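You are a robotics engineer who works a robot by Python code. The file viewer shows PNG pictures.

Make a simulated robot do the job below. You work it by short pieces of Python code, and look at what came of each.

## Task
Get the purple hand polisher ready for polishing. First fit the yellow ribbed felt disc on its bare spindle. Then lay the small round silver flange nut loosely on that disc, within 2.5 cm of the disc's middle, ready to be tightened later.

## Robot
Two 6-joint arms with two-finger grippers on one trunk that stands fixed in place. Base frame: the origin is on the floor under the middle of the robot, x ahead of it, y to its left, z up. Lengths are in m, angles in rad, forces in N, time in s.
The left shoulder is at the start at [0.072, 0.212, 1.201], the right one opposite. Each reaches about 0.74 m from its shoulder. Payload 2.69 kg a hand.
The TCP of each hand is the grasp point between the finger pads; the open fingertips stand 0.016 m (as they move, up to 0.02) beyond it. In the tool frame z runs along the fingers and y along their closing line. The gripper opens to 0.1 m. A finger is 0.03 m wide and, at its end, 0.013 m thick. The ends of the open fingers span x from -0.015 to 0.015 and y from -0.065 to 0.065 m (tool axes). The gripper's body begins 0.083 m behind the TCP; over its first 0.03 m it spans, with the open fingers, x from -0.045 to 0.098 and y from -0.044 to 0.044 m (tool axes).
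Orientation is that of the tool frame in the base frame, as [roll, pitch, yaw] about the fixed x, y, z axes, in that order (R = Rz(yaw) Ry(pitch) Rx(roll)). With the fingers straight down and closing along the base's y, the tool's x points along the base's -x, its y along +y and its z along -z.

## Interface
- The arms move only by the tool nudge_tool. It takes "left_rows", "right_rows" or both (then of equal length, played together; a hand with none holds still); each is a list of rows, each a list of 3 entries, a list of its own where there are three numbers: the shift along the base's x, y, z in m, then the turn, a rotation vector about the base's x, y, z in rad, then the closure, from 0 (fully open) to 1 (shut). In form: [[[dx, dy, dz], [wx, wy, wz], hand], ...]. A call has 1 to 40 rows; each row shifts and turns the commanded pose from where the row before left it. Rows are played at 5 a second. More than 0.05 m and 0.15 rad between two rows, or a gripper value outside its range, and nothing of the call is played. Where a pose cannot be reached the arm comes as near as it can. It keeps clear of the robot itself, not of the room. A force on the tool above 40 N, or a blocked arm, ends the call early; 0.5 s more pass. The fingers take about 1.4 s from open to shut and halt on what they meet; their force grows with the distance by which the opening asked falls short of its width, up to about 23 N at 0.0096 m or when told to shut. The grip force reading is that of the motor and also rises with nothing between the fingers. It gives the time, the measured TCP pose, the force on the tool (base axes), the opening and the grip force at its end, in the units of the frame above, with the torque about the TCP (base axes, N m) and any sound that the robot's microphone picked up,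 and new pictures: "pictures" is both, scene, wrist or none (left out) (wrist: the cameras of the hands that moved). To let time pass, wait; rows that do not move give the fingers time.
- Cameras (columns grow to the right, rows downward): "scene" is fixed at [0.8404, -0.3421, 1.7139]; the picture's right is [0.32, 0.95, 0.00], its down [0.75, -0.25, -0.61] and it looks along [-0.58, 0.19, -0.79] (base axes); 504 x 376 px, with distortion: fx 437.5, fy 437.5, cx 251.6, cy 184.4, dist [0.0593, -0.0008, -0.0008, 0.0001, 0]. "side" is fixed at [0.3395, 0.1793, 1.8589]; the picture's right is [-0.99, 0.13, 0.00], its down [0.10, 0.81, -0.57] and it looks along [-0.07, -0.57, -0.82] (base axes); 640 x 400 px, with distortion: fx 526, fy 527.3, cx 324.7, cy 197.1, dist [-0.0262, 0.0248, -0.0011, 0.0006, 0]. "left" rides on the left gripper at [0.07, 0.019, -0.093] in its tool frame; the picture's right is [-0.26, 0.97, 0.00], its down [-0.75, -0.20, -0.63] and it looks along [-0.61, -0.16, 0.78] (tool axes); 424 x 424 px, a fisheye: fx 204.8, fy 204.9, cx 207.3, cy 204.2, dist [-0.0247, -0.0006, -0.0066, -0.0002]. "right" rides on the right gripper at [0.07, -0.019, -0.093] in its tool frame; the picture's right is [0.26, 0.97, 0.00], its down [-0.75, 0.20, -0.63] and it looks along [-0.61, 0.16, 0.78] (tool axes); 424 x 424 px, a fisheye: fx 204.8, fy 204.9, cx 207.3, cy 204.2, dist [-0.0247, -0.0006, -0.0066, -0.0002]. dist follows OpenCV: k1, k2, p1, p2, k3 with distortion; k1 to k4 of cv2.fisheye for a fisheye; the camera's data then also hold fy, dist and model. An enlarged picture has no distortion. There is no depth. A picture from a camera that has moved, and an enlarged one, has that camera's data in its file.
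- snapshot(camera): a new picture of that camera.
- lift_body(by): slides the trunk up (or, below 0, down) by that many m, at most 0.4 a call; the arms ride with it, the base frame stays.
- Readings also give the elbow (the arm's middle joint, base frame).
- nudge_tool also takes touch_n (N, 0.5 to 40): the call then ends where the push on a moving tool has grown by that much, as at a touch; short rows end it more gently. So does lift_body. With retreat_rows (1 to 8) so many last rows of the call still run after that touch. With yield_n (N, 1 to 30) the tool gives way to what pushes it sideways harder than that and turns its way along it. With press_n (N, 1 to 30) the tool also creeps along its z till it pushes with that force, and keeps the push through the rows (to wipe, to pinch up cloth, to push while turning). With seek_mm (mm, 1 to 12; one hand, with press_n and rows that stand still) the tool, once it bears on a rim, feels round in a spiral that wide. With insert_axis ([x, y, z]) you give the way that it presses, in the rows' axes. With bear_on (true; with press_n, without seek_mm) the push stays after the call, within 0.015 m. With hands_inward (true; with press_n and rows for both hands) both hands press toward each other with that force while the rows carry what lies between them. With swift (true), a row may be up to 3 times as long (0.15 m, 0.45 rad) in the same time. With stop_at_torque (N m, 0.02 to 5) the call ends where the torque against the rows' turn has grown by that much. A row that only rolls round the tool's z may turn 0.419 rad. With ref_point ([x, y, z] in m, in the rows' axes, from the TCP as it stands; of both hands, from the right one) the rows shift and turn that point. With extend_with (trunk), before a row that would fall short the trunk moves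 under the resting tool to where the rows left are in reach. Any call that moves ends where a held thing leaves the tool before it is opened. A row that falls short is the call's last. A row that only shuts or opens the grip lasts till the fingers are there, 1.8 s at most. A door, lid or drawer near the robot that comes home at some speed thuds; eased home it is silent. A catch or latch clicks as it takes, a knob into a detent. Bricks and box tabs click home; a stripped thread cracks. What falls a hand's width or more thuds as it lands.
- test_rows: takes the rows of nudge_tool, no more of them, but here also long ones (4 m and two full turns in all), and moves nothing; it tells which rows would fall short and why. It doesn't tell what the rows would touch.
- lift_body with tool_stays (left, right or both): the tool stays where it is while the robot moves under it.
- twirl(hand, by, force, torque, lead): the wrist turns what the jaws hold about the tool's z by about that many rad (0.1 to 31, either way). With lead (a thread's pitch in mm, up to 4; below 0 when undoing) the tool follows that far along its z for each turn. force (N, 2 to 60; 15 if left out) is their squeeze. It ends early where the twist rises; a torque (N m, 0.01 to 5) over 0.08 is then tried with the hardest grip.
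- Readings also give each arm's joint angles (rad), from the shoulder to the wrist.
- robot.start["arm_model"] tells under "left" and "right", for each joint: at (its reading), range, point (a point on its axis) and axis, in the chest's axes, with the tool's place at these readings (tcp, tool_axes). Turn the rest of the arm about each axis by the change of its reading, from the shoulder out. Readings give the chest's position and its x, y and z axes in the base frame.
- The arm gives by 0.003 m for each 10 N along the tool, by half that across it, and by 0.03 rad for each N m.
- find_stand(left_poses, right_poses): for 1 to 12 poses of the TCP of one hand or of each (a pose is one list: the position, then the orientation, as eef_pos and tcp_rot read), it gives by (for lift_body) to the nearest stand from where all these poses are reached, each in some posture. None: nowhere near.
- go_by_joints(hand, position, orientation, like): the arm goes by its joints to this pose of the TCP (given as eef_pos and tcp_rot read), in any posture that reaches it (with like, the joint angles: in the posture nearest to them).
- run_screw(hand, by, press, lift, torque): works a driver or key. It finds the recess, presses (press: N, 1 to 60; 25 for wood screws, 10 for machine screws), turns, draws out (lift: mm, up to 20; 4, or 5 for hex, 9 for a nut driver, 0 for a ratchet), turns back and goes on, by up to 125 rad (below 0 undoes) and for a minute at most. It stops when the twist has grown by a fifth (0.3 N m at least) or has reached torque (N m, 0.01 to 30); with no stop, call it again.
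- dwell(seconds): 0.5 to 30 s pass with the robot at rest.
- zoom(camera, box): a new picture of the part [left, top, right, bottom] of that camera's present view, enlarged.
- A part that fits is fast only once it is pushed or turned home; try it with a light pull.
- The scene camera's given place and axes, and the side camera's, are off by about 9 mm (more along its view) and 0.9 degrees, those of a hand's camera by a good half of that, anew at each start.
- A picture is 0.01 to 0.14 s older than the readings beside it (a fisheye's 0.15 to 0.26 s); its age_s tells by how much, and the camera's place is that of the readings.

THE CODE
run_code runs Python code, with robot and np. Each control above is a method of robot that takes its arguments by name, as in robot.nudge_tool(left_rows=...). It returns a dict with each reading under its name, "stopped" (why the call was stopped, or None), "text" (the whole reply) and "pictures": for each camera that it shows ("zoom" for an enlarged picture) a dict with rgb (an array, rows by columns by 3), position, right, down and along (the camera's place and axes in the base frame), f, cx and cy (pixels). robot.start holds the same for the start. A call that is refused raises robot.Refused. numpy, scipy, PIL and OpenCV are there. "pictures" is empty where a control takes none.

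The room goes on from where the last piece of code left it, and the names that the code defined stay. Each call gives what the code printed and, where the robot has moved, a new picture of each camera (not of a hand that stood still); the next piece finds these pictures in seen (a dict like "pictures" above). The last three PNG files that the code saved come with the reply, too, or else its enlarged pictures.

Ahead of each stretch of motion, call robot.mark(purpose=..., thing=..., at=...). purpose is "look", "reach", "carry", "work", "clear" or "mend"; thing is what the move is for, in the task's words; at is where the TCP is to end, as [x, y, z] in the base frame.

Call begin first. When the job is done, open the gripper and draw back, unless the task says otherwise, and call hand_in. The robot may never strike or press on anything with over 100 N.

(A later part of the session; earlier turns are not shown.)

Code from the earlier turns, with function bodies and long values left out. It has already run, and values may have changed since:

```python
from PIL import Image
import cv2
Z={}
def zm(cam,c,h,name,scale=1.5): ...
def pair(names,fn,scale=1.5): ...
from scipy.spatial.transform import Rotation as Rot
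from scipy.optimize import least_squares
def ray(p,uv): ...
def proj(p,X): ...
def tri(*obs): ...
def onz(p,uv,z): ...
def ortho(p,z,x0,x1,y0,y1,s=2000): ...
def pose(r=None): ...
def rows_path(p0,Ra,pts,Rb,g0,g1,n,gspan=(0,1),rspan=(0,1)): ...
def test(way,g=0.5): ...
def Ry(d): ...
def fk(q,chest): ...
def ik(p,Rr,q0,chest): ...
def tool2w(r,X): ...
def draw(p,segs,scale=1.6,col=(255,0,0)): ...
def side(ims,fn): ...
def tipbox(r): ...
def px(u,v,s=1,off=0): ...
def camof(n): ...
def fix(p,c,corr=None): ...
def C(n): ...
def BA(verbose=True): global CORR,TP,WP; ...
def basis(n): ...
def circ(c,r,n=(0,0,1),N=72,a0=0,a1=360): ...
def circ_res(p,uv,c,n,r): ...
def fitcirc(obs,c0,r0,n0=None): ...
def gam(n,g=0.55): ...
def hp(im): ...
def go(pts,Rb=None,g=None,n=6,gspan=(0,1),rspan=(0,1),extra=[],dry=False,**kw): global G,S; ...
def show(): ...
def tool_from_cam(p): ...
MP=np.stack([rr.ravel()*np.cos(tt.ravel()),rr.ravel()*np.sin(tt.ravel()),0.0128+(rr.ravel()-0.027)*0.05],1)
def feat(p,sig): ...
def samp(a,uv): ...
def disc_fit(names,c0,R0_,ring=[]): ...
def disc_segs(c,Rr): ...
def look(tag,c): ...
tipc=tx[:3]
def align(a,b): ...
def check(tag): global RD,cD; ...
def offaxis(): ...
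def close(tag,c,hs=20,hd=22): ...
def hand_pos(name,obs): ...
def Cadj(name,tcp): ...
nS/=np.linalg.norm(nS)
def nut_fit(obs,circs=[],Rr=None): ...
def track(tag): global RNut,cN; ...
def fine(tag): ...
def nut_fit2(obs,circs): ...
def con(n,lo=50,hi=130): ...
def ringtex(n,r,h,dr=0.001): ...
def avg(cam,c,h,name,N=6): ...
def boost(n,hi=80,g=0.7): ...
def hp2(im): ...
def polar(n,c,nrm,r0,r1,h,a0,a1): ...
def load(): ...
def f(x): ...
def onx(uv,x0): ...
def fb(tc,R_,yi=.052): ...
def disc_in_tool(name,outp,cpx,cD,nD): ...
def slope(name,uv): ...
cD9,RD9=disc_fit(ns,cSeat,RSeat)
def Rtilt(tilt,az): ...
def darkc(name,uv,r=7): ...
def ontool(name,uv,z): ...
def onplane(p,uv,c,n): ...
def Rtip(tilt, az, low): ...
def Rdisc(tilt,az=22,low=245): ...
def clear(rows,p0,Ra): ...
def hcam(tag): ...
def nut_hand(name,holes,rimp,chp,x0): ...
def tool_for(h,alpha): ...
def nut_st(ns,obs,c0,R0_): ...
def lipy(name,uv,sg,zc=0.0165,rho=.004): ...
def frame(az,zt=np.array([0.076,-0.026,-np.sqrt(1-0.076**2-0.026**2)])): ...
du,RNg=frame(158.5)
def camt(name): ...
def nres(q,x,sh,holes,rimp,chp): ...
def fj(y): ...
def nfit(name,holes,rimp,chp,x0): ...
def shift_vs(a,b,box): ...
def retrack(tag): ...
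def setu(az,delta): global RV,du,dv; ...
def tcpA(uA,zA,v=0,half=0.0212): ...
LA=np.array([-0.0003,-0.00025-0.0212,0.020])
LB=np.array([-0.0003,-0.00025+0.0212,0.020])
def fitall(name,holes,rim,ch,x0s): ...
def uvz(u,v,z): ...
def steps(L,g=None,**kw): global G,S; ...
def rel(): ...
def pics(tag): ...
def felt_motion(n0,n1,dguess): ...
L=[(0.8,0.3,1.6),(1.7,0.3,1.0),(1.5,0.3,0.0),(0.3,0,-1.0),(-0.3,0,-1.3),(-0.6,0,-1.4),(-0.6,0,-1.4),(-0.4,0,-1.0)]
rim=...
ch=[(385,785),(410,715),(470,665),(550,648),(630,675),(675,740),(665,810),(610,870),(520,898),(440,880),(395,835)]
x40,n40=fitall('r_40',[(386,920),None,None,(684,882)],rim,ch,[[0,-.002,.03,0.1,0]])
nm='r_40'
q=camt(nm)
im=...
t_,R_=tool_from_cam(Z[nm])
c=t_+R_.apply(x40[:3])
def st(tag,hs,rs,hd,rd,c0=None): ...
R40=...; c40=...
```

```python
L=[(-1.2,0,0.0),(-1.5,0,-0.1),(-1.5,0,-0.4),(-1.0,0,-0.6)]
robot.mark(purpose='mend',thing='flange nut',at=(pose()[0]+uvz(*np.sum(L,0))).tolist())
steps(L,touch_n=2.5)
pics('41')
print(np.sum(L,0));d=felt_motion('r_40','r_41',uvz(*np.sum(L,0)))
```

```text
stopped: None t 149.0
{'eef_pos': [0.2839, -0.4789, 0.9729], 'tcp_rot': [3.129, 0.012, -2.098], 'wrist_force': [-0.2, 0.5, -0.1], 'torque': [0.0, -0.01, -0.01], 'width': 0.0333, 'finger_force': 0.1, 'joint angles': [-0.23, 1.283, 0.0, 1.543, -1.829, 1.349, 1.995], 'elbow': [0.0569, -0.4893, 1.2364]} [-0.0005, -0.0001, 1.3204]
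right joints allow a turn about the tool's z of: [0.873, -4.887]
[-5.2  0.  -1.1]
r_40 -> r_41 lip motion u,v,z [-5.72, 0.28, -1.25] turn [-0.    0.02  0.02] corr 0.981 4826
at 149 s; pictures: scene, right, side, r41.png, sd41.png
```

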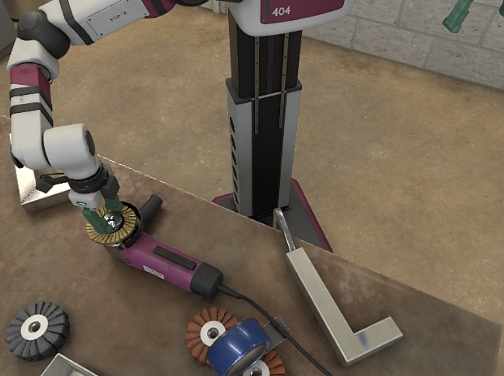

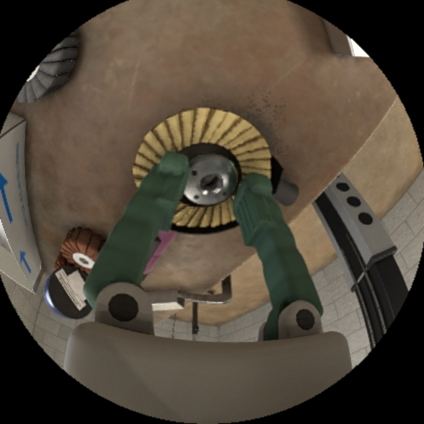

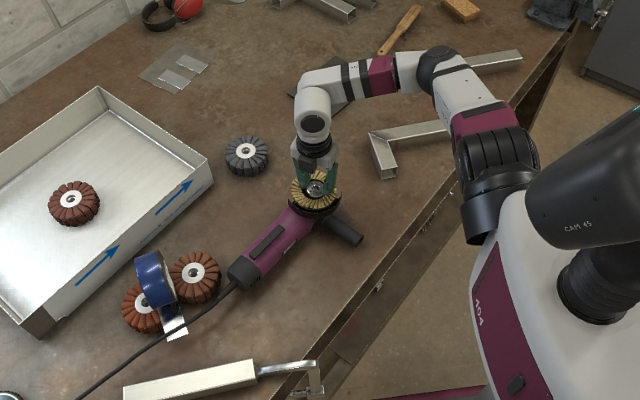

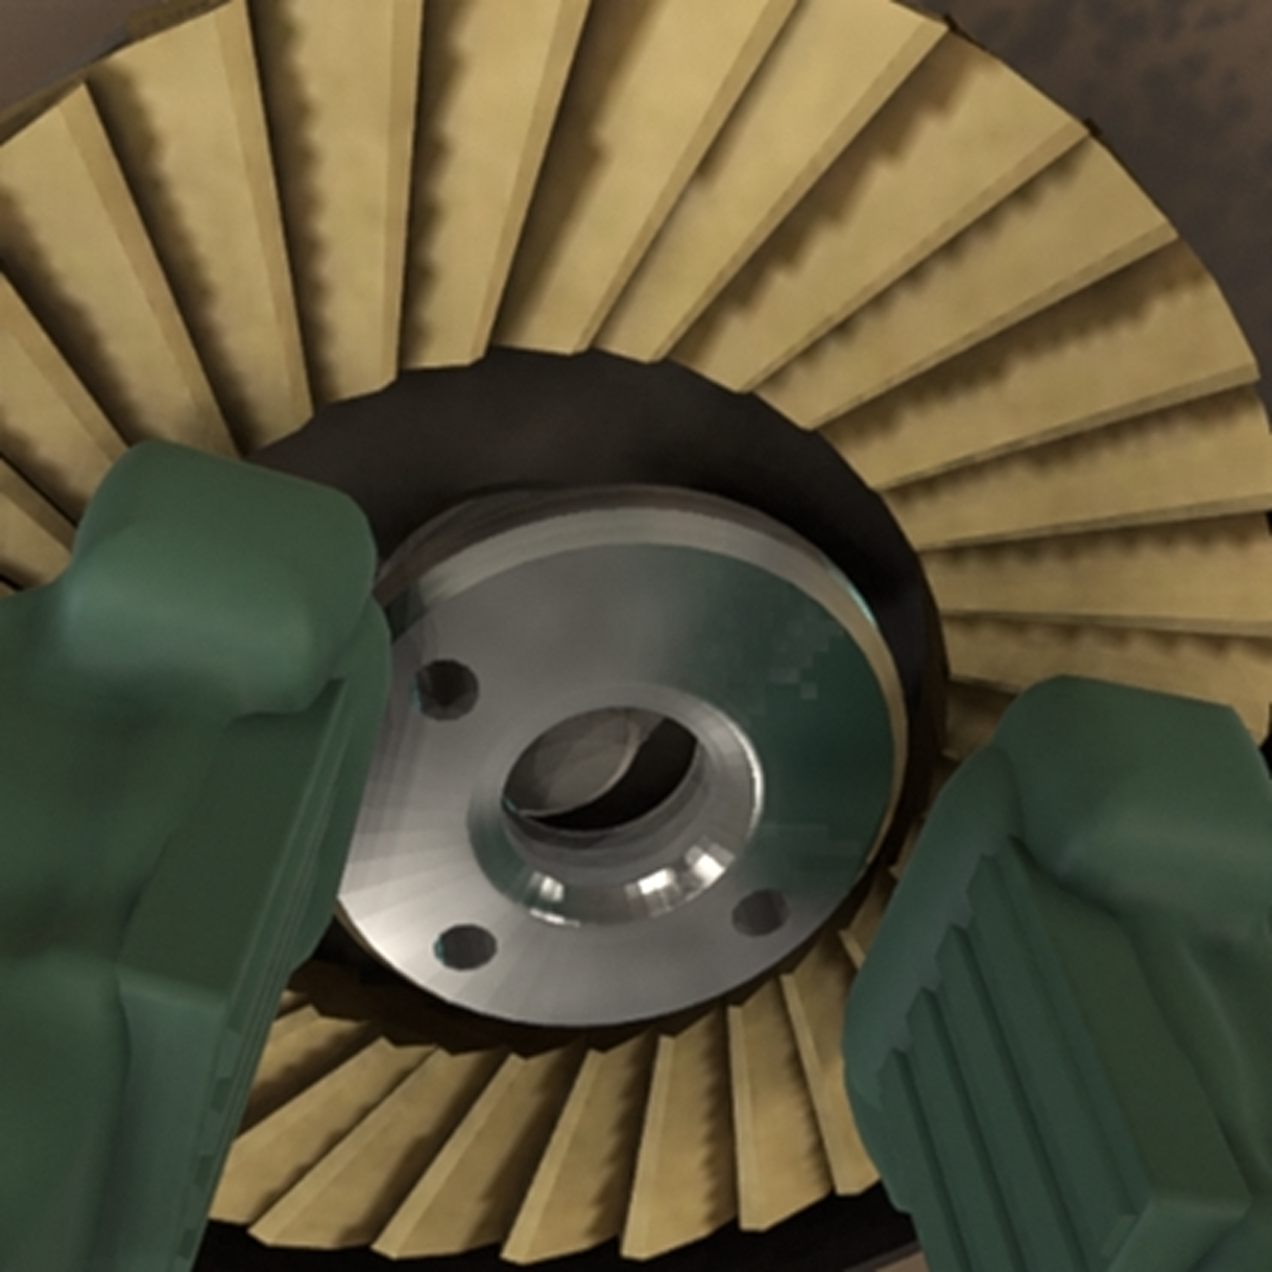

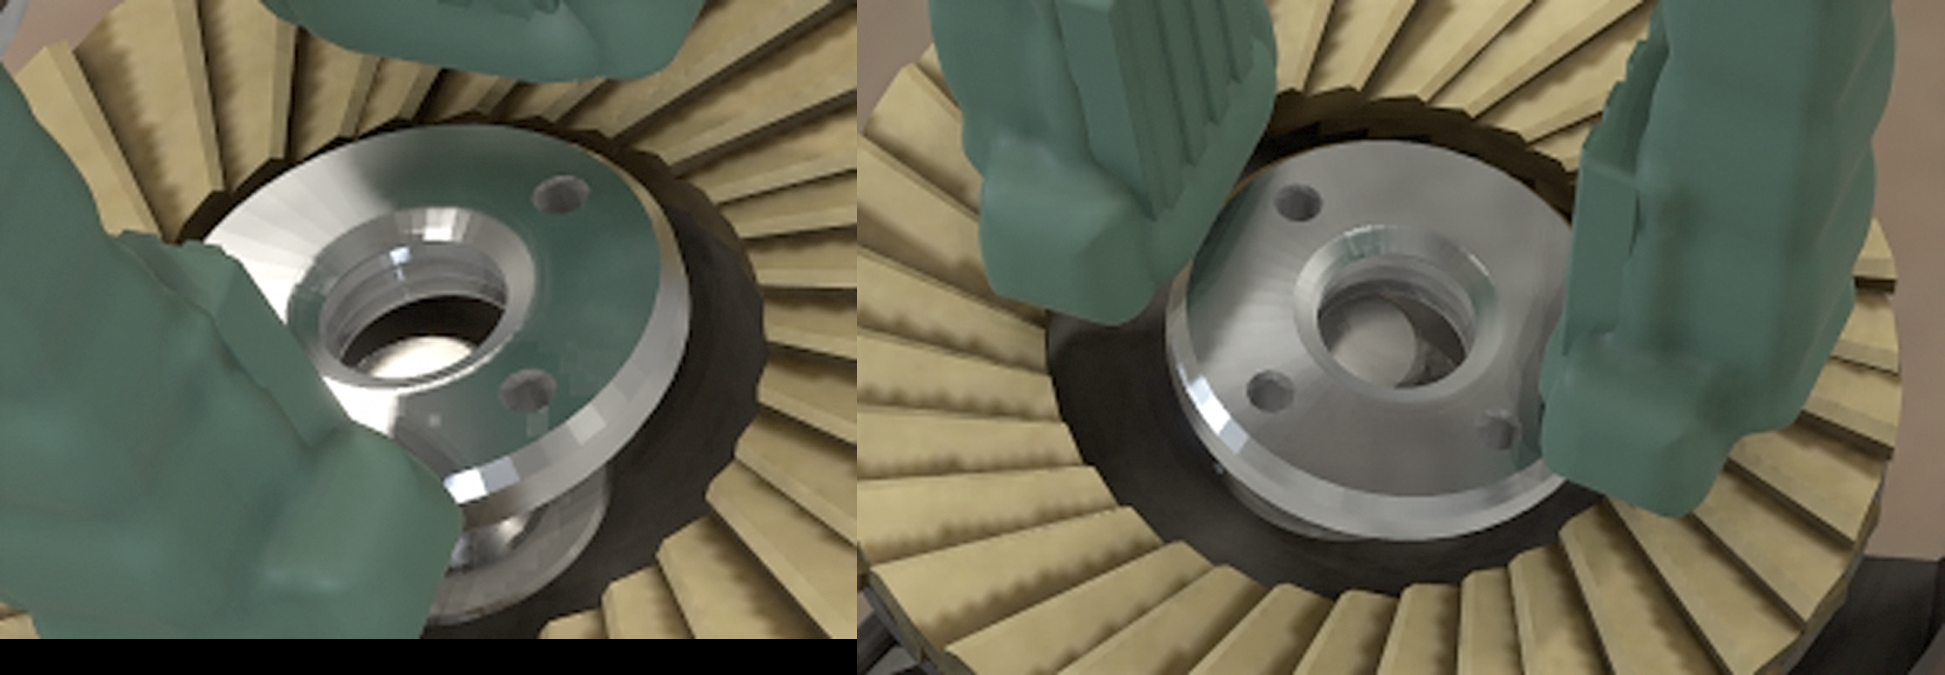

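```python
rim=[(395,640),(440,600),(520,560),(620,543),(720,558),(800,600),(860,665),(890,740),(888,820),(850,895),(780,965),(680,1010),(580,1025),(480,1012),(400,975),(345,915)]
ch=[(468,815),(495,745),(555,698),(635,680),(715,708),(762,780),(748,840),(690,898),(600,927),(520,908),(478,865)]
x41,n41=fitall('r_41',[(465,946),(447,689),None,(762,913)],rim,ch,[[0,-.002,.03,0.1,0]])
c41,R41=st('41',{0:(528,389),1:(561,194)},[(205,240),(270,185),(330,153),(400,131),(480,125),(560,142),(630,188),(659,262),(630,345),(560,418),(500,458)],
 {0:(1271,391),1:(1497,430),-1:(1297,202)},[(1190,320),(1200,240),(1260,175),(1230,410),(1300,468),(1400,495),(1500,478),(1570,220),(1530,182),(1450,147),(1380,140)])
```

```text
r_41 centre [-1.6 -1.3 26.9] rms 0.15 tilt vs spindle 1.9 n in u,v 0.032 0.005
A rel near edge u,v,z [-2.0, 1.2, 4.3]
B rel far edge u,v,z [2.7, 1.2, 9.6]
rms 0.21 top centre [ 0.2854 -0.4746  0.9447] over tip 6.6 off axis [-4.1  1.8 -0.4] tilt vs spindle 4.5 low az 157.5 tilt vs level 9.4
  u,v,z [4.5, 0.5, 6.6] n u,v 0.077 0.011
at 149 s; pictures: none, as the robot has not moved
```

```python
L=[(0.1,0,-0.8),(0.1,0,-1.0),(0.1,0,-1.0),(0.1,0,-0.9),(0,0,0),(0,0,0),(0,0,0)]
robot.mark(purpose='mend',thing='flange nut',at=(pose()[0]+uvz(*np.sum(L,0))).tolist())
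steps(L,touch_n=10)
pics('42')
print(np.sum(L,0));d=felt_motion('r_41','r_42',uvz(0,0,-2))
```

```text
stopped: None t 150.5
{'eef_pos': [0.2852, -0.4767, 0.9701], 'tcp_rot': [3.132, 0.01, -2.095], 'wrist_force': [0.1, 0.1, 2.9], 'mean force': [-0.03, -0.36, 3.0], 'torque': [-0.02, -0.05, 0.03], 'width': 0.0338, 'finger_force': 0.8, 'joint angles': [-0.227, 1.274, 0.0, 1.539, -1.838, 1.349, 1.993], 'elbow': [0.0589, -0.4896, 1.2351]} [-0.0007, 0.0004, 1.3205]
right joints allow a turn about the tool's z of: [0.873, -4.887]
[ 0.4  0.  -3.7]
r_41 -> r_42 lip motion u,v,z [-0.4, -0.92, -2.45] turn [-0.03  0.    0.09] corr 0.979 5072
at 151 s; pictures: scene, side, r42.png, sd42.png
```

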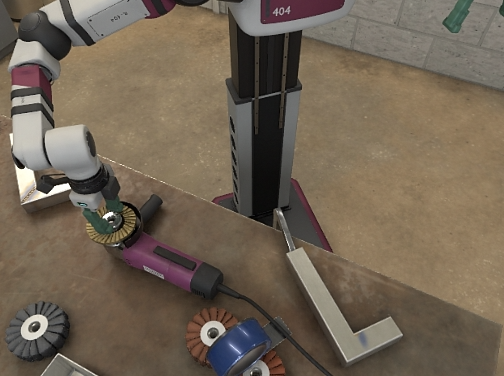

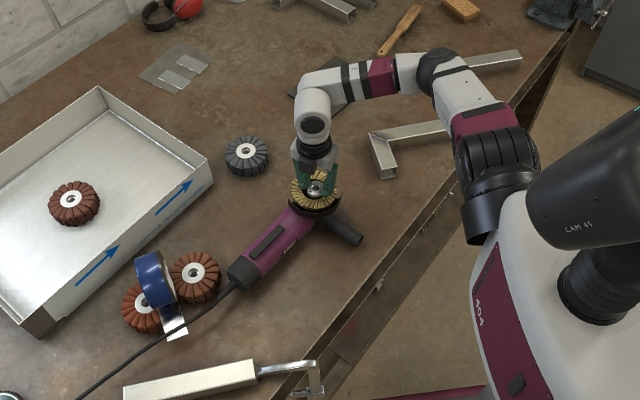

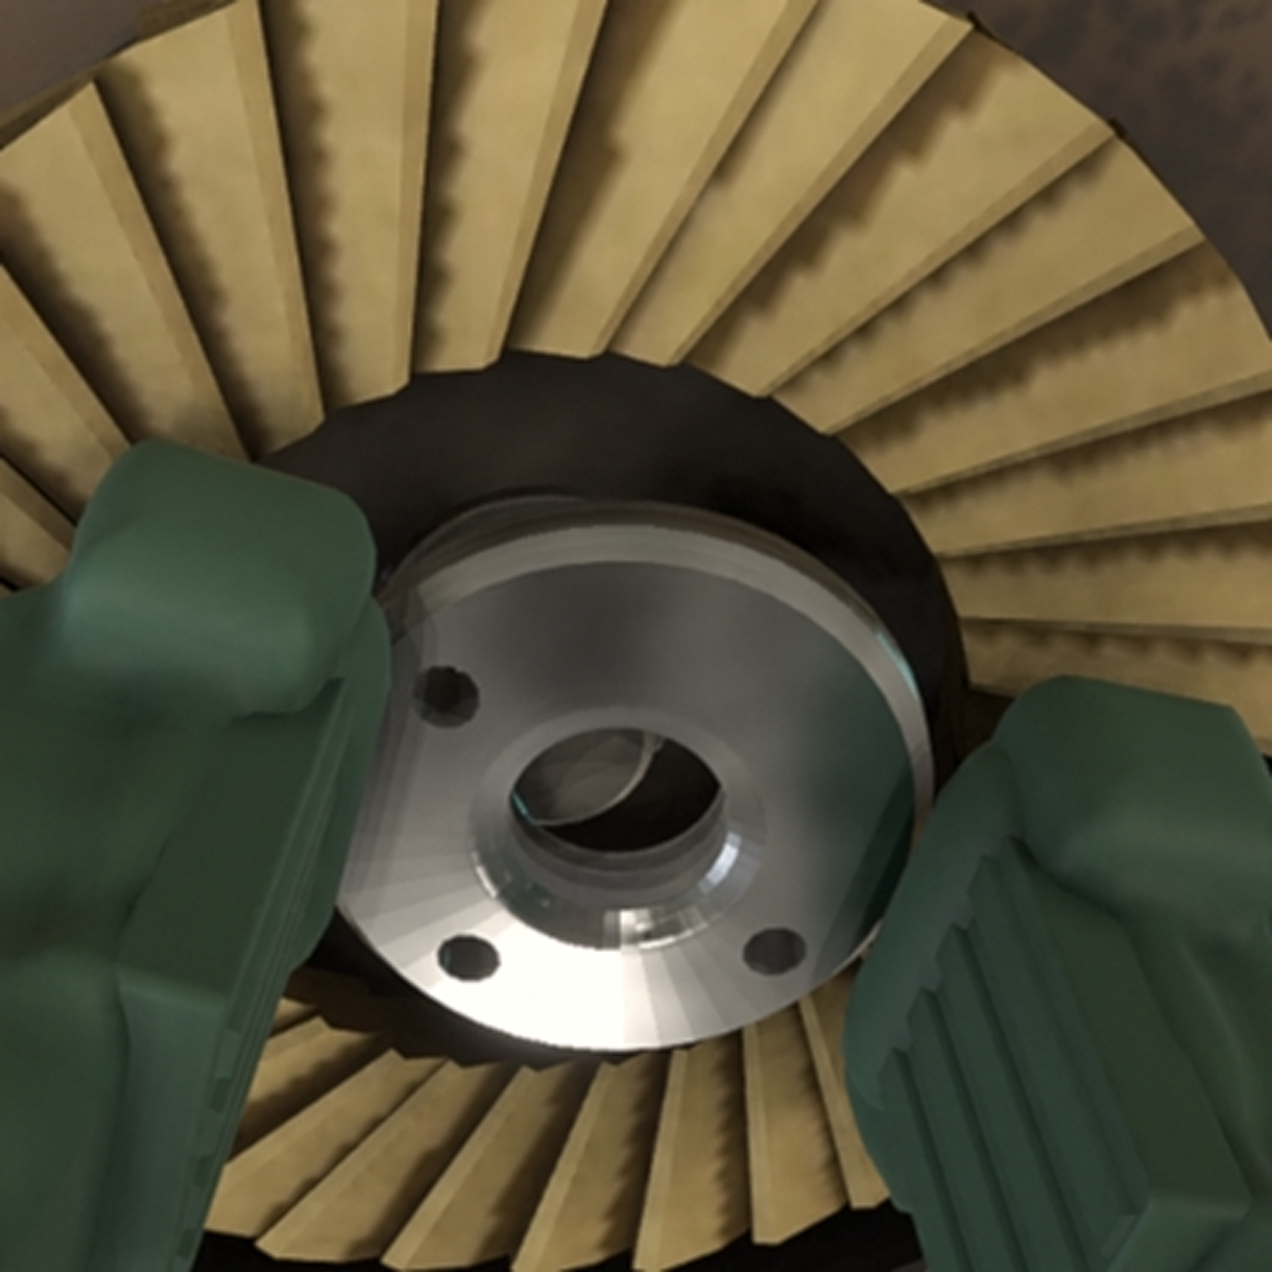

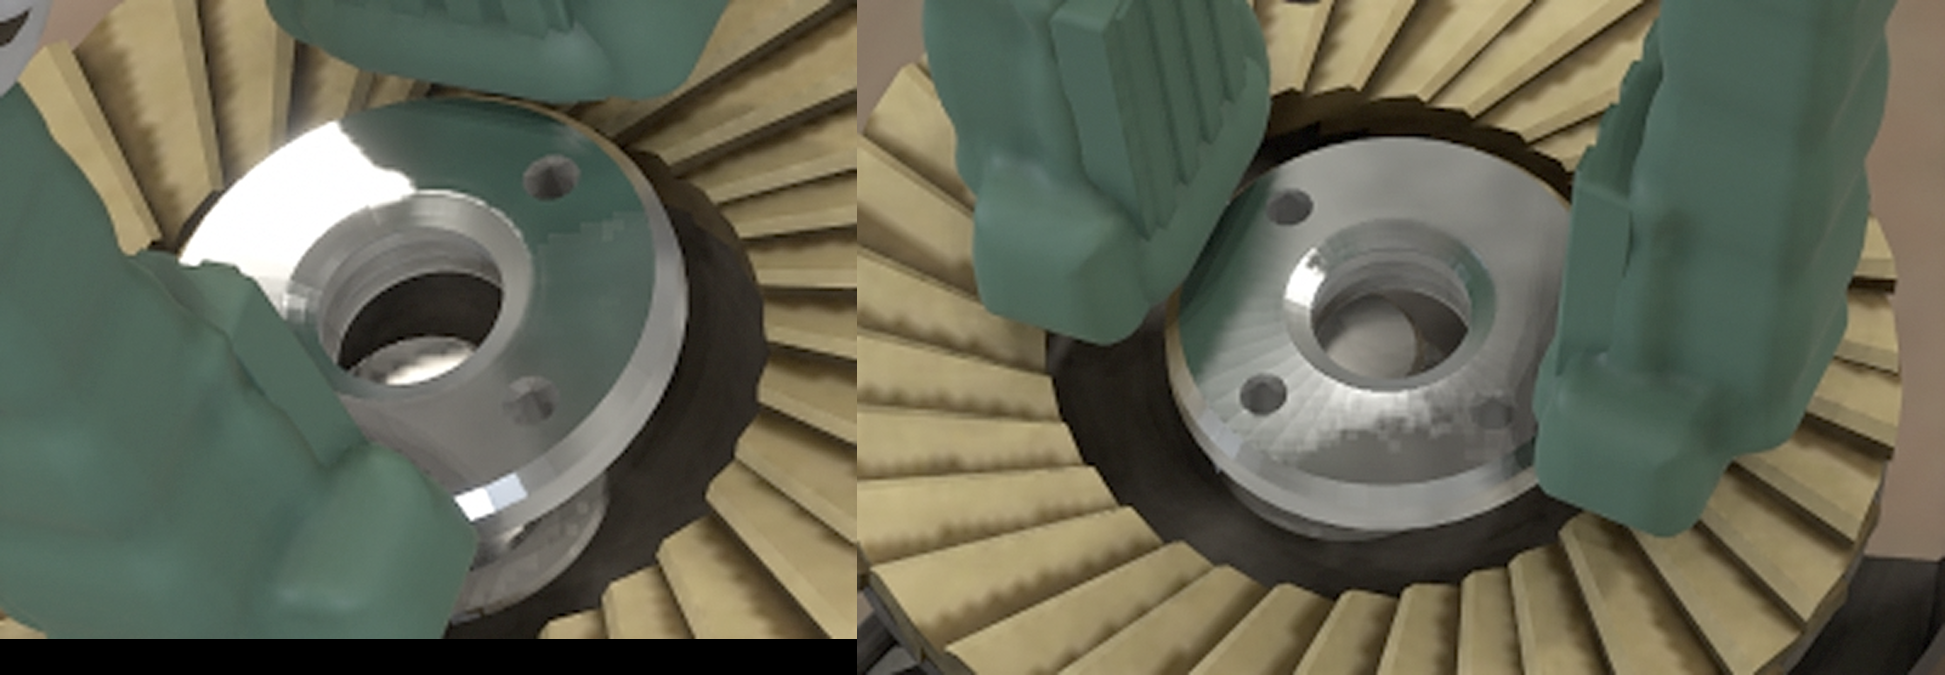

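```python
c42,R42=st('42',{0:(528,399),1:(552,177)},[(185,255),(240,188),(330,125),(400,103),(480,100),(560,122),(625,180),(655,265),(630,350),(570,425),(500,475)],
 {0:(1263,394),1:(1493,413),-1:(1289,206)},[(1178,330),(1260,183),(1215,405),(1290,462),(1390,485),(1490,465),(1560,205),(1510,162),(1450,141),(1380,139)])
n=R42.apply([0,0,1]);e=du-(du@n)*n;e/=np.linalg.norm(e)
for r,h in ((0.0203,0.0059),(-0.0188,0)):
    P=c42+r*e-h*n-tipc;print(round(P@du*1000,1),round(P@nS*1000,1))
```

```text
rms 0.23 top centre [ 0.2859 -0.4746  0.9458] over tip 7.6 off axis [-3.5  1.8 -0.3] tilt vs spindle 4.6 low az 339.4 tilt vs level 0.7
  u,v,z [3.9, 0.2, 7.6] n u,v -0.079 -0.013
24.6 3.3
-14.8 6.1
at 151 s; pictures: none, as the robot has not moved
```

```python
L=[(0.3,0,0),(0.9,0,0),(1.2,0,0),(1.3,0,0),(1.3,0,0),(1.0,0,0)]
robot.mark(purpose='carry',thing='flange nut',at=(pose()[0]+uvz(10.5,0,0)).tolist())
steps(L,press_n=6)
pics('43')
print(np.sum(L,0));d=felt_motion('r_42','r_43',uvz(5.5,0,0))
```

```text
stopped: None t 152.1
{'eef_pos': [0.2812, -0.4751, 0.9691], 'tcp_rot': [3.133, 0.01, -2.095], 'wrist_force': [0.8, -0.6, 5.2], 'torque': [-0.04, -0.1, 0.02], 'width': 0.0329, 'finger_force': 0.2, 'joint angles': [-0.253, 1.286, 0.0, 1.564, -1.831, 1.328, 2.007], 'elbow': [0.0507, -0.4868, 1.2394]} [-0.0, 0.0007, 1.3201]
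right joints allow a turn about the tool's z of: [0.873, -4.887]
[6. 0. 0.]
r_42 -> r_43 lip motion u,v,z [4.61, -0.38, 0.21] turn [-0.02  0.    0.06] corr 0.966 4594
at 152 s; pictures: scene, right, side, r43.png, sd43.png
```

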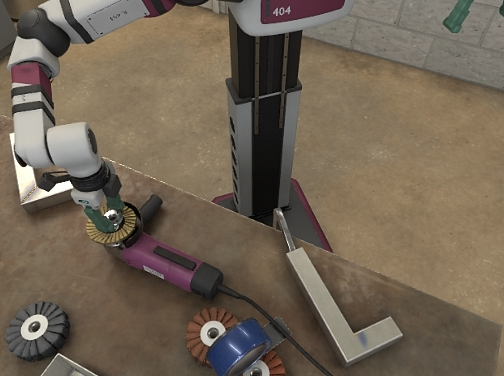

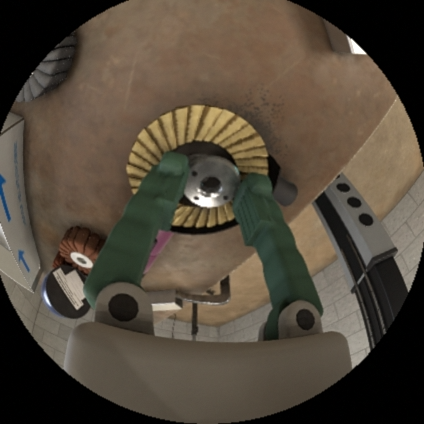

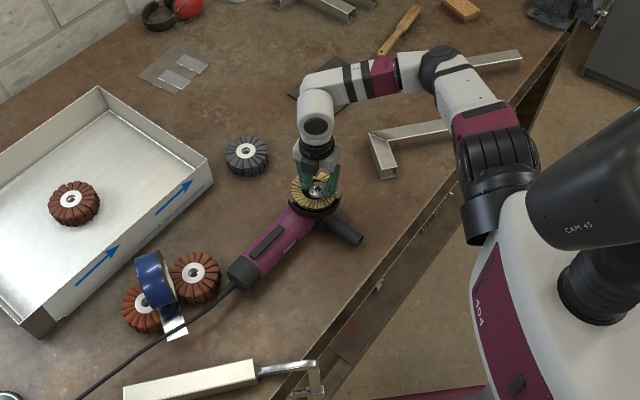

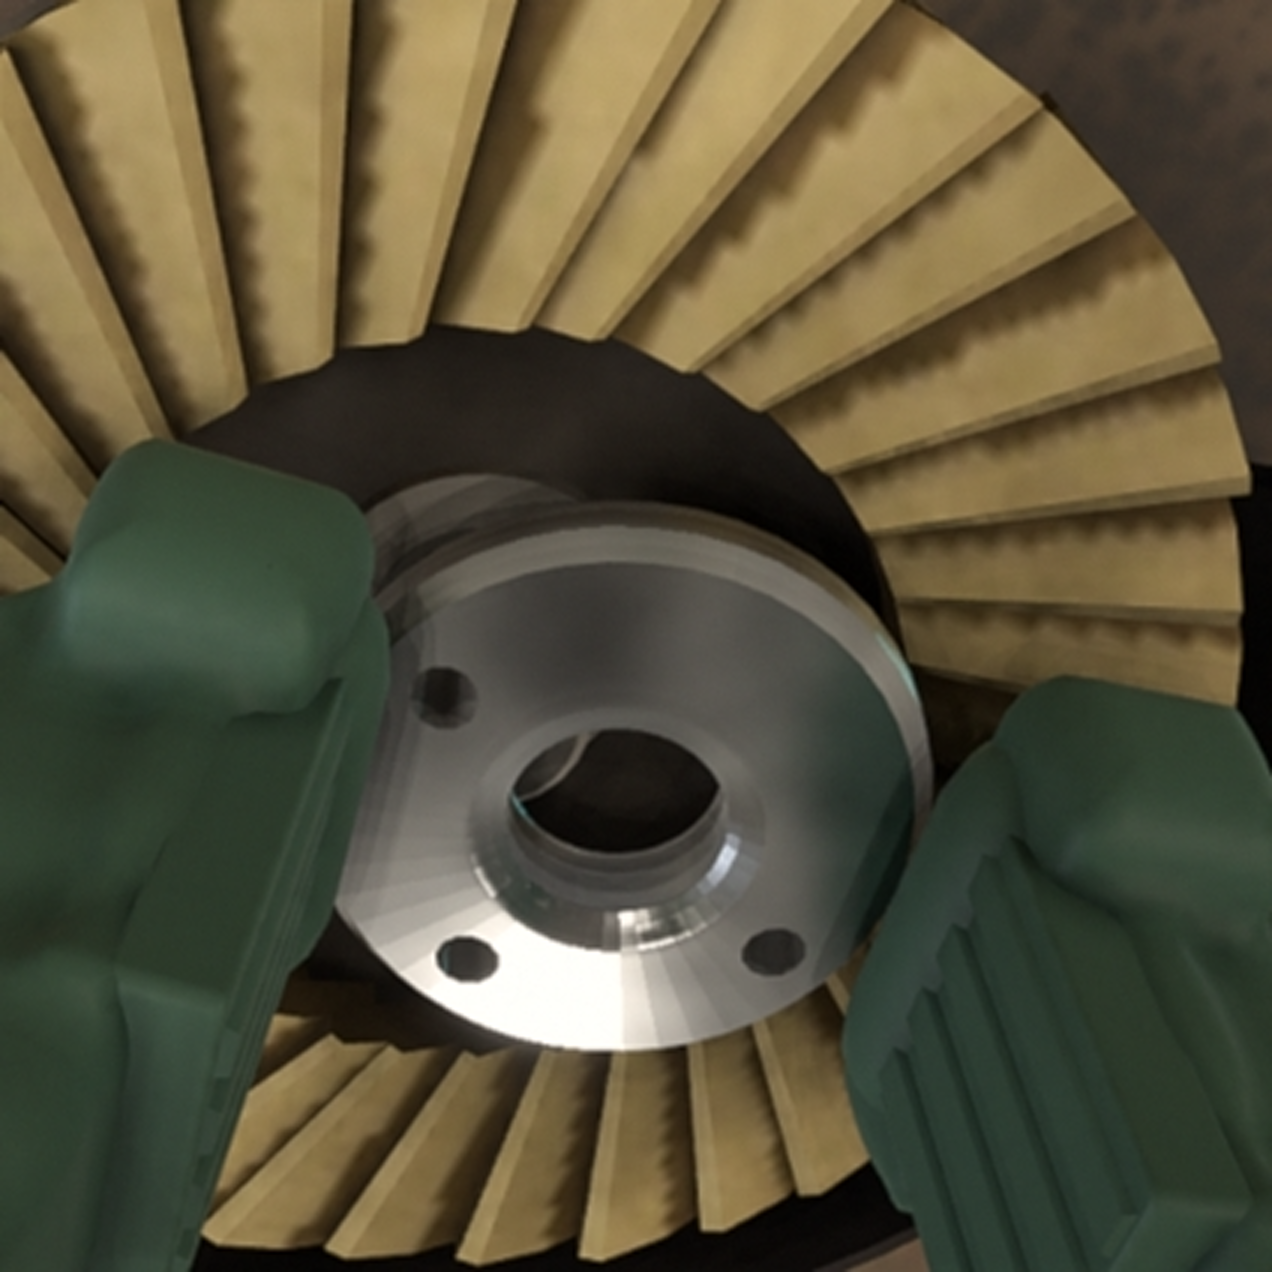

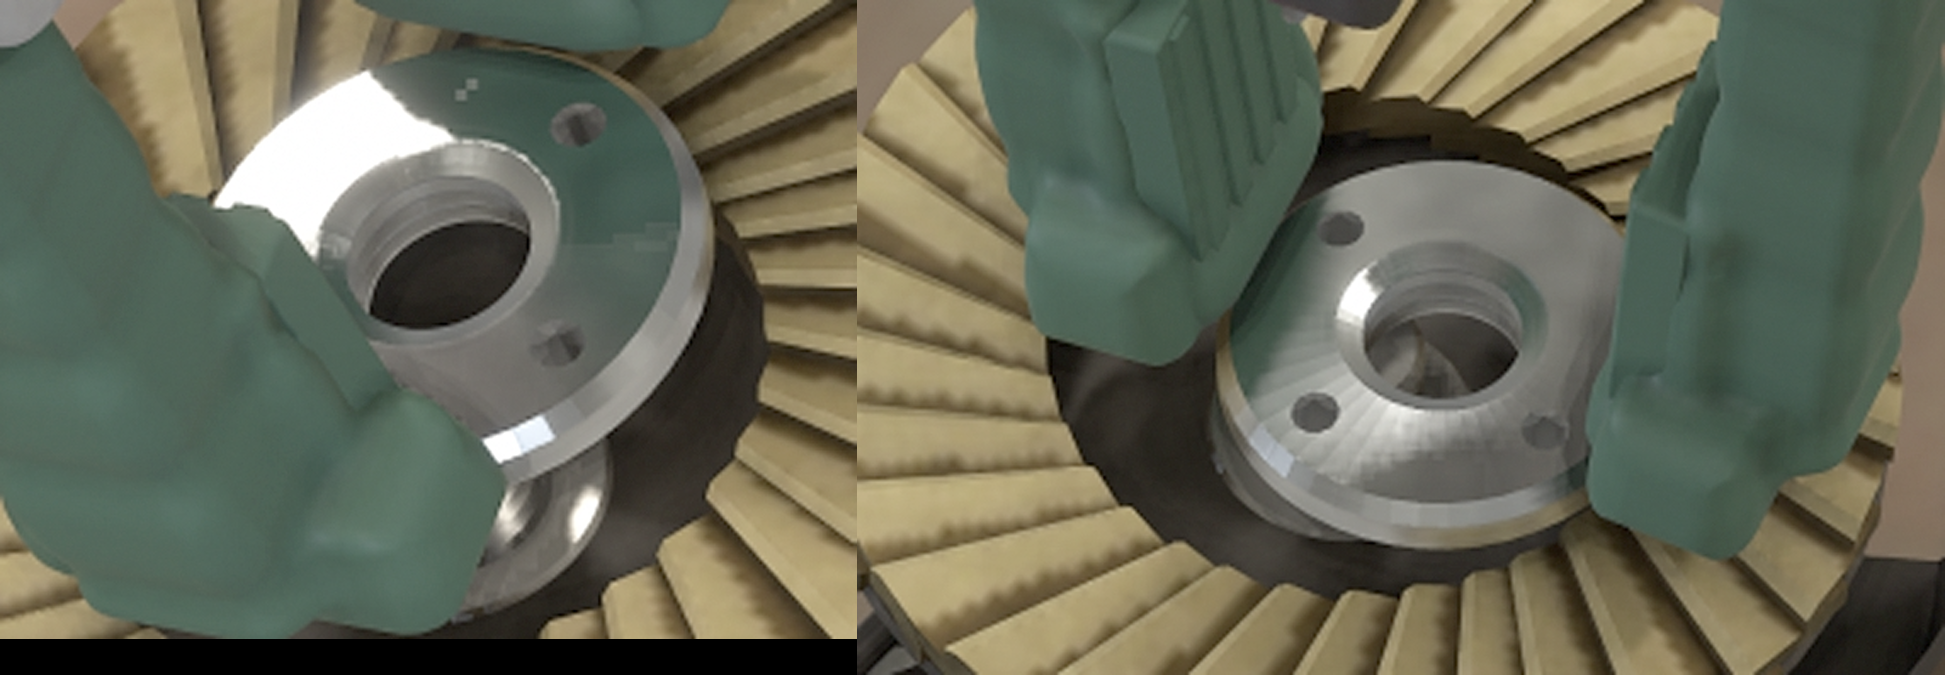

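```python
c43,R43=st('43',{0:(556,345),1:(579,124)},[(218,200),(280,128),(365,72),(430,52),(510,50),(590,72),(655,130),(681,215),(655,300),(595,372),(530,420)],
 {0:(1315,413),1:(1544,433),-1:(1341,228)},[(1230,350),(1312,200),(1268,425),(1340,481),(1440,504),(1540,484),(1610,225),(1560,183),(1500,163),(1430,160)])
e=(c43-tipc)@du*1000
rem=13.6-e;print('remaining',rem)
assert 3<rem<6.5
L=[(rem*f,0,0) for f in (0.14,0.24,0.26,0.22,0.14)]
steps(L,press_n=4)
pics('44')
print(np.sum(L,0));d=felt_motion('r_43','r_44',uvz(rem,0,0))
```

```text
rms 0.2 top centre [ 0.2816 -0.4719  0.9457] over tip 7.9 off axis [-7.7  4.5 -0.7] tilt vs spindle 4.5 low az 330.0 tilt vs level 1.4
  u,v,z [9.0, -0.0, 7.9] n u,v -0.079 -0.0
remaining 4.598640259201501
stopped: None t 153.6
{'eef_pos': [0.2784, -0.4725, 0.9729], 'tcp_rot': [3.132, 0.019, -2.095], 'wrist_force': [1.8, -2.4, 6.0], 'torque': [-0.11, -0.17, 0.0], 'width': 0.0342, 'finger_force': 1.3, 'joint angles': [-0.276, 1.302, 0.0, 1.58, -1.81, 1.309, 2.014], 'elbow': [0.0471, -0.4897, 1.2437]} [0.0001, 0.0004, 1.3201]
right joints allow a turn about the tool's z of: [0.873, -4.887]
[4.5986 0.     0.    ]
r_43 -> r_44 lip motion u,v,z [2.62, 0.87, 1.46] turn [ 1.02  0.16 -0.07] corr 0.988 4586
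at 154 s; pictures: scene, right, side, r44.png, sd44.png
```

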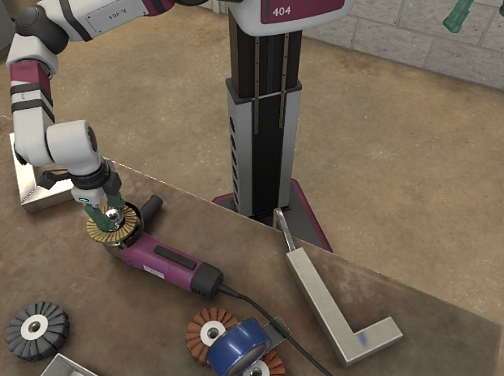

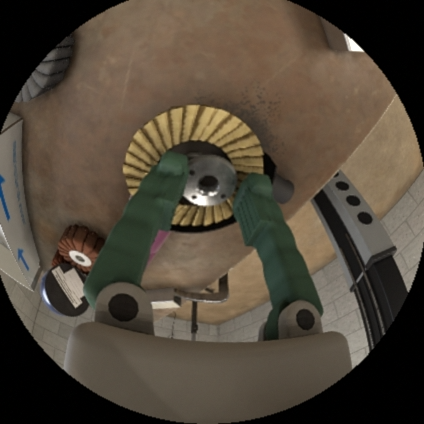

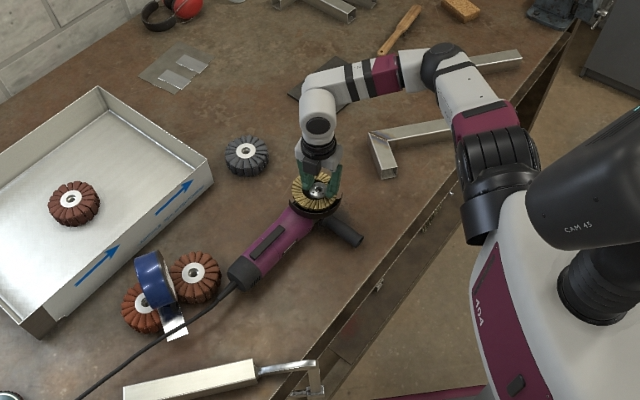

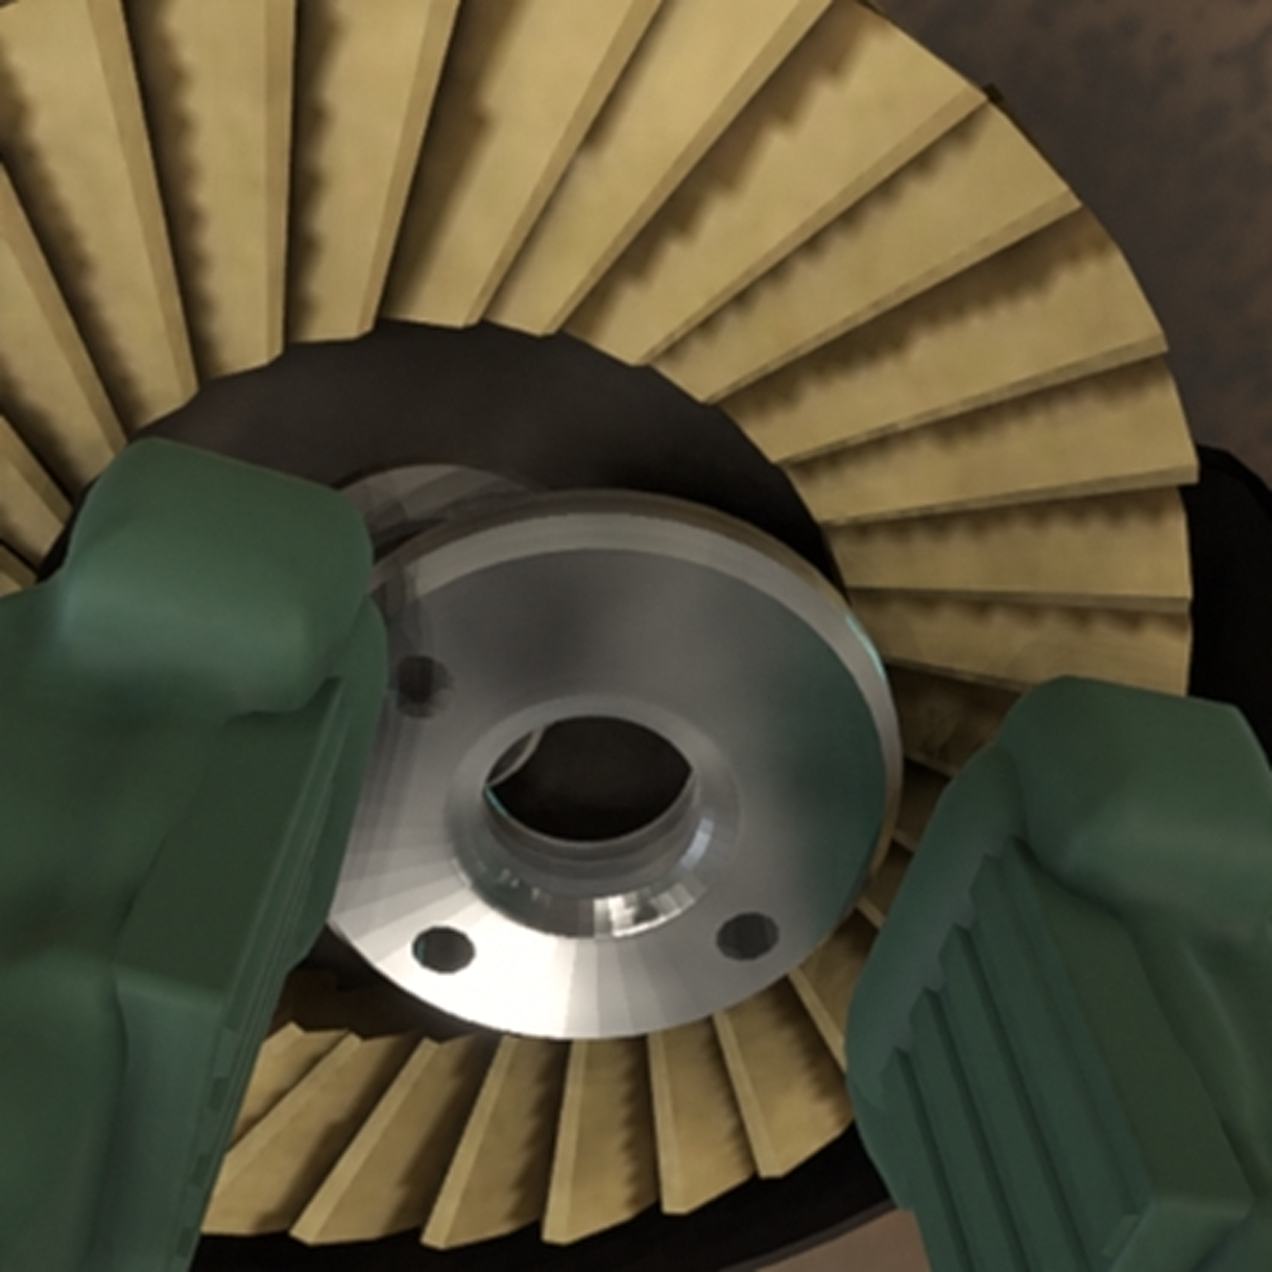

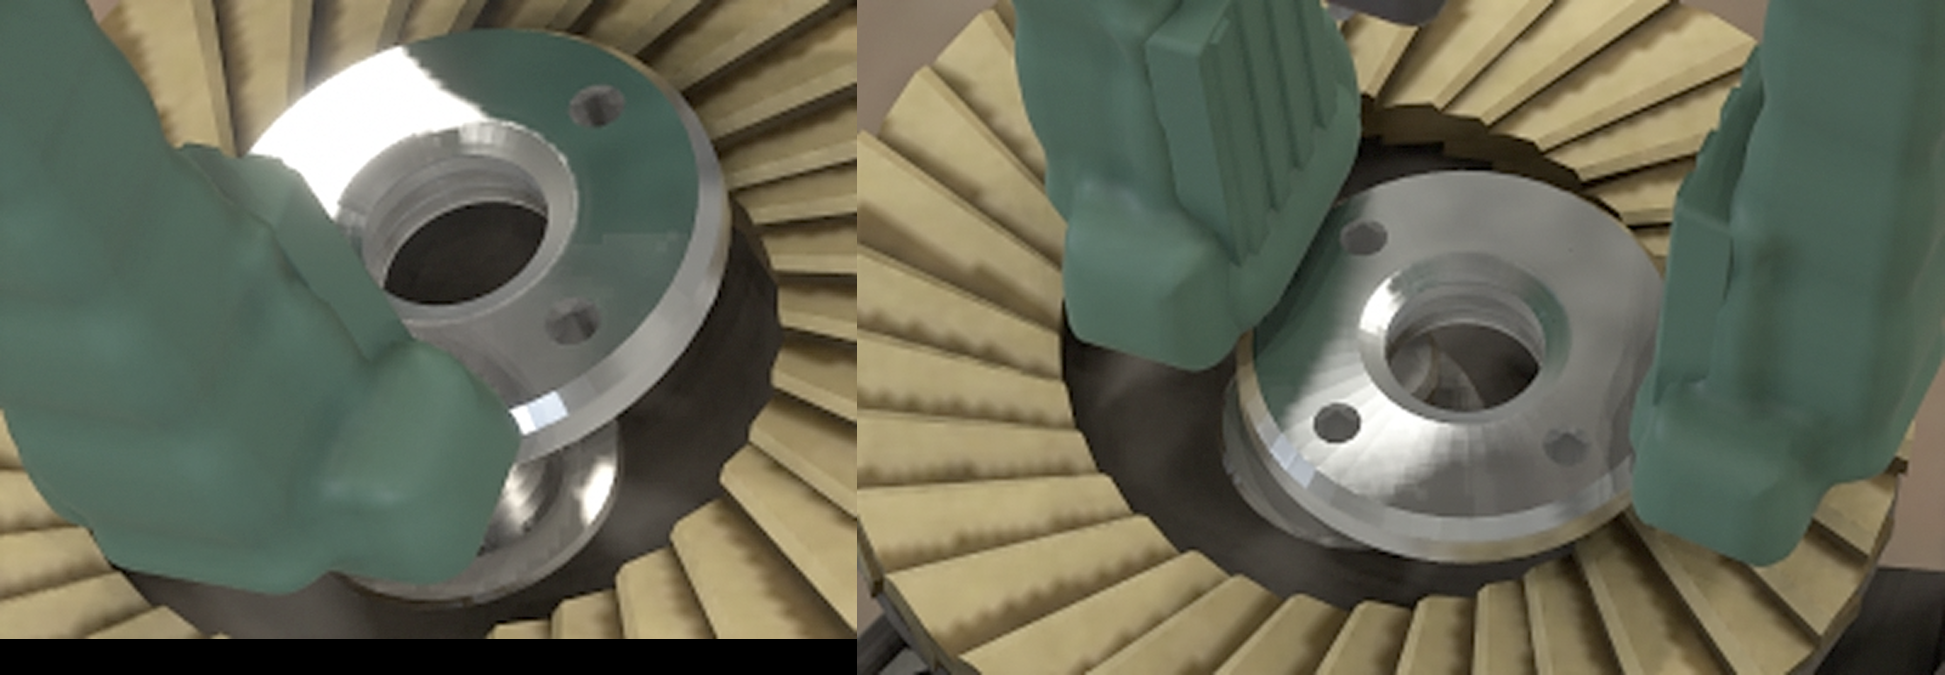

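```python
c44,R44=st('44',{0:(574,321),1:(597,105)},[(250,150),(320,85),(400,46),(460,31),(530,31),(605,52),(670,108),(699,190),(675,275),(610,352),(545,397)],
 {0:(1337,422),1:(1566,445),-1:(1363,238)},[(1253,360),(1335,208),(1290,437),(1360,492),(1460,517),(1560,499),(1630,235),(1580,194),(1520,174),(1450,170)])
ns=look('44L',cD9)
cD44,RD44=disc_fit(ns,cD9,RD9)
print('disc shift',((cD44-cD9)*1000).round(1),'turn',np.degrees((RD44*RD9.inv()).as_rotvec()).round(2))
nD=RD44.apply([0,0,1]);d=c44-cD44;print('nut rel disc: height',d@nD*1000,'offset',np.linalg.norm(d-(d@nD)*nD)*1000,'tilt',np.degrees(np.arccos(nD@R44.apply([0,0,1]))))
nD=RD9.apply([0,0,1]);d=c43-cD9;print('before: height',d@nD*1000,'offset',np.linalg.norm(d-(d@nD)*nD)*1000,'tilt',np.degrees(np.arccos(nD@R43.apply([0,0,1]))))
print(nD,nS)
rim=[(400,605),(440,583),(520,556),(600,548),(700,565),(780,607),(845,675),(880,750),(882,830),(850,905),(790,972),(700,1020),(600,1040),(490,1030),(400,990),(335,925)]
ch=[(445,820),(470,755),(530,708),(610,695),(690,722),(738,795),(728,855),(670,912),(585,939),(500,920),(458,875)]
x44,n44=fitall('r_44',[(443,949),(422,685),None,(748,936)],rim,ch,[[0,-.002,.03,0.1,0]])
print(MP[:,2].min(),MP[:,2].max(),np.hypot(MP[:,0],MP[:,1]).min(),np.hypot(MP[:,0],MP[:,1]).max())
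rr=np.hypot(MP[:,0],MP[:,1])
for r in np.arange(0.026,0.051,0.003): 
    m=(rr>=r)&(rr<r+0.003)
    if m.any(): print(round(r*1000),(MP[m,2].mean()*1000).round(1))
```

```text
rms 0.15 top centre [ 0.2798 -0.4704  0.9456] over tip 8.1 off axis [-9.5  6.  -0.9] tilt vs spindle 3.5 low az 337.5 tilt vs level 1.6
  u,v,z [11.3, -0.4, 8.1] n u,v -0.06 -0.008
corr [(19840, np.float64(0.9)), (18035, np.float64(0.87))] hub [ 0.29   -0.4755  0.9259] normal [-0.0976  0.0397  0.9944] spin 0.055
disc shift [-1.   1.1  0.6] turn [-1.   -0.67 -0.17]
nut rel disc: height 20.771569174420023 offset 9.22576994148415 tilt 4.662807233038522
before: height 21.173013694593788 offset 8.666020358798674 tilt 4.690138045545771
[-0.0861  0.0221  0.996 ] [-0.0837  0.0209  0.9963]
r_44 centre [-1.3 -2.7 24.6] rms 0.1 tilt vs spindle 3.7 n in u,v -0.064 -0.002
A rel near edge u,v,z [-0.3, 0.9, 4.1]
B rel far edge u,v,z [4.4, 1.0, 5.6]
0.012725 0.014000000000000002 0.025499999999999995 0.051000000000000024
26 12.8
29 13.0
32 13.1
35 13.3
38 13.4
41 13.6
44 13.7
47 13.9
50 14.0
at 154 s; pictures: 558_zoom.png, 559_zoom.png
```

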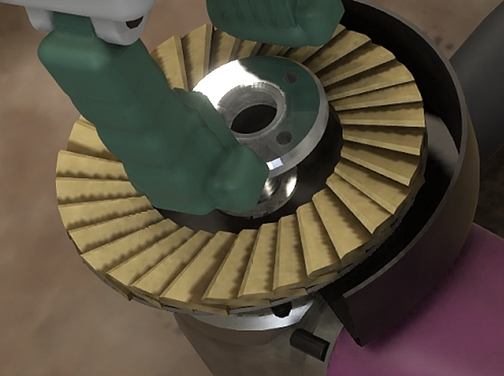

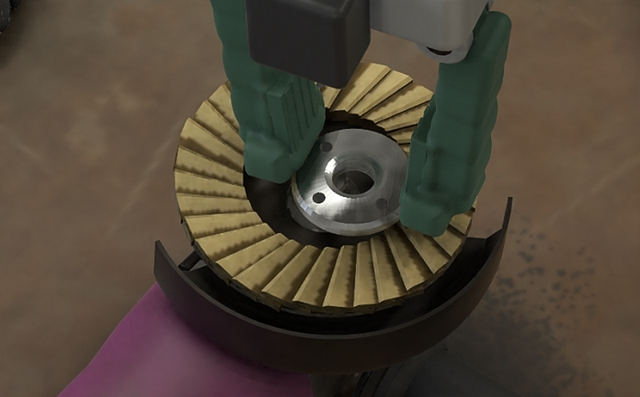

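```python
L=[(-0.5,0,0.2),(-0.6,0,0.4),(-0.4,0,0.5),(0,0,0.6),(0,0,0.7),(0,0,0.8)]
robot.mark(purpose='clear',thing='flange nut',at=(pose()[0]+uvz(*np.sum(L,0))).tolist())
steps(L)
pics('45')
print(np.sum(L,0));d=felt_motion('r_44','r_45',uvz(0,0,2))
```

```text
stopped: None t 155.2
{'eef_pos': [0.2764, -0.4739, 0.9727], 'tcp_rot': [3.126, 0.018, -2.094], 'wrist_force': [0.0, -0.1, 0.2], 'torque': [0.03, 0.04, -0.03], 'width': 0.0329, 'finger_force': 0.1, 'joint angles': [-0.269, 1.3, 0.0, 1.569, -1.806, 1.319, 2.005], 'elbow': [0.0496, -0.4893, 1.2415]} [-0.0005, 0.0004, 1.3188]
right joints allow a turn about the tool's z of: [0.873, -4.887]
[-1.5  0.   3.2]
r_44 -> r_45 lip motion u,v,z [1.59, -0.11, 0.4] turn [-0.62 -0.5  -0.07] corr 0.992 4586
at 155 s; pictures: scene, side, r45.png, sd45.png
```

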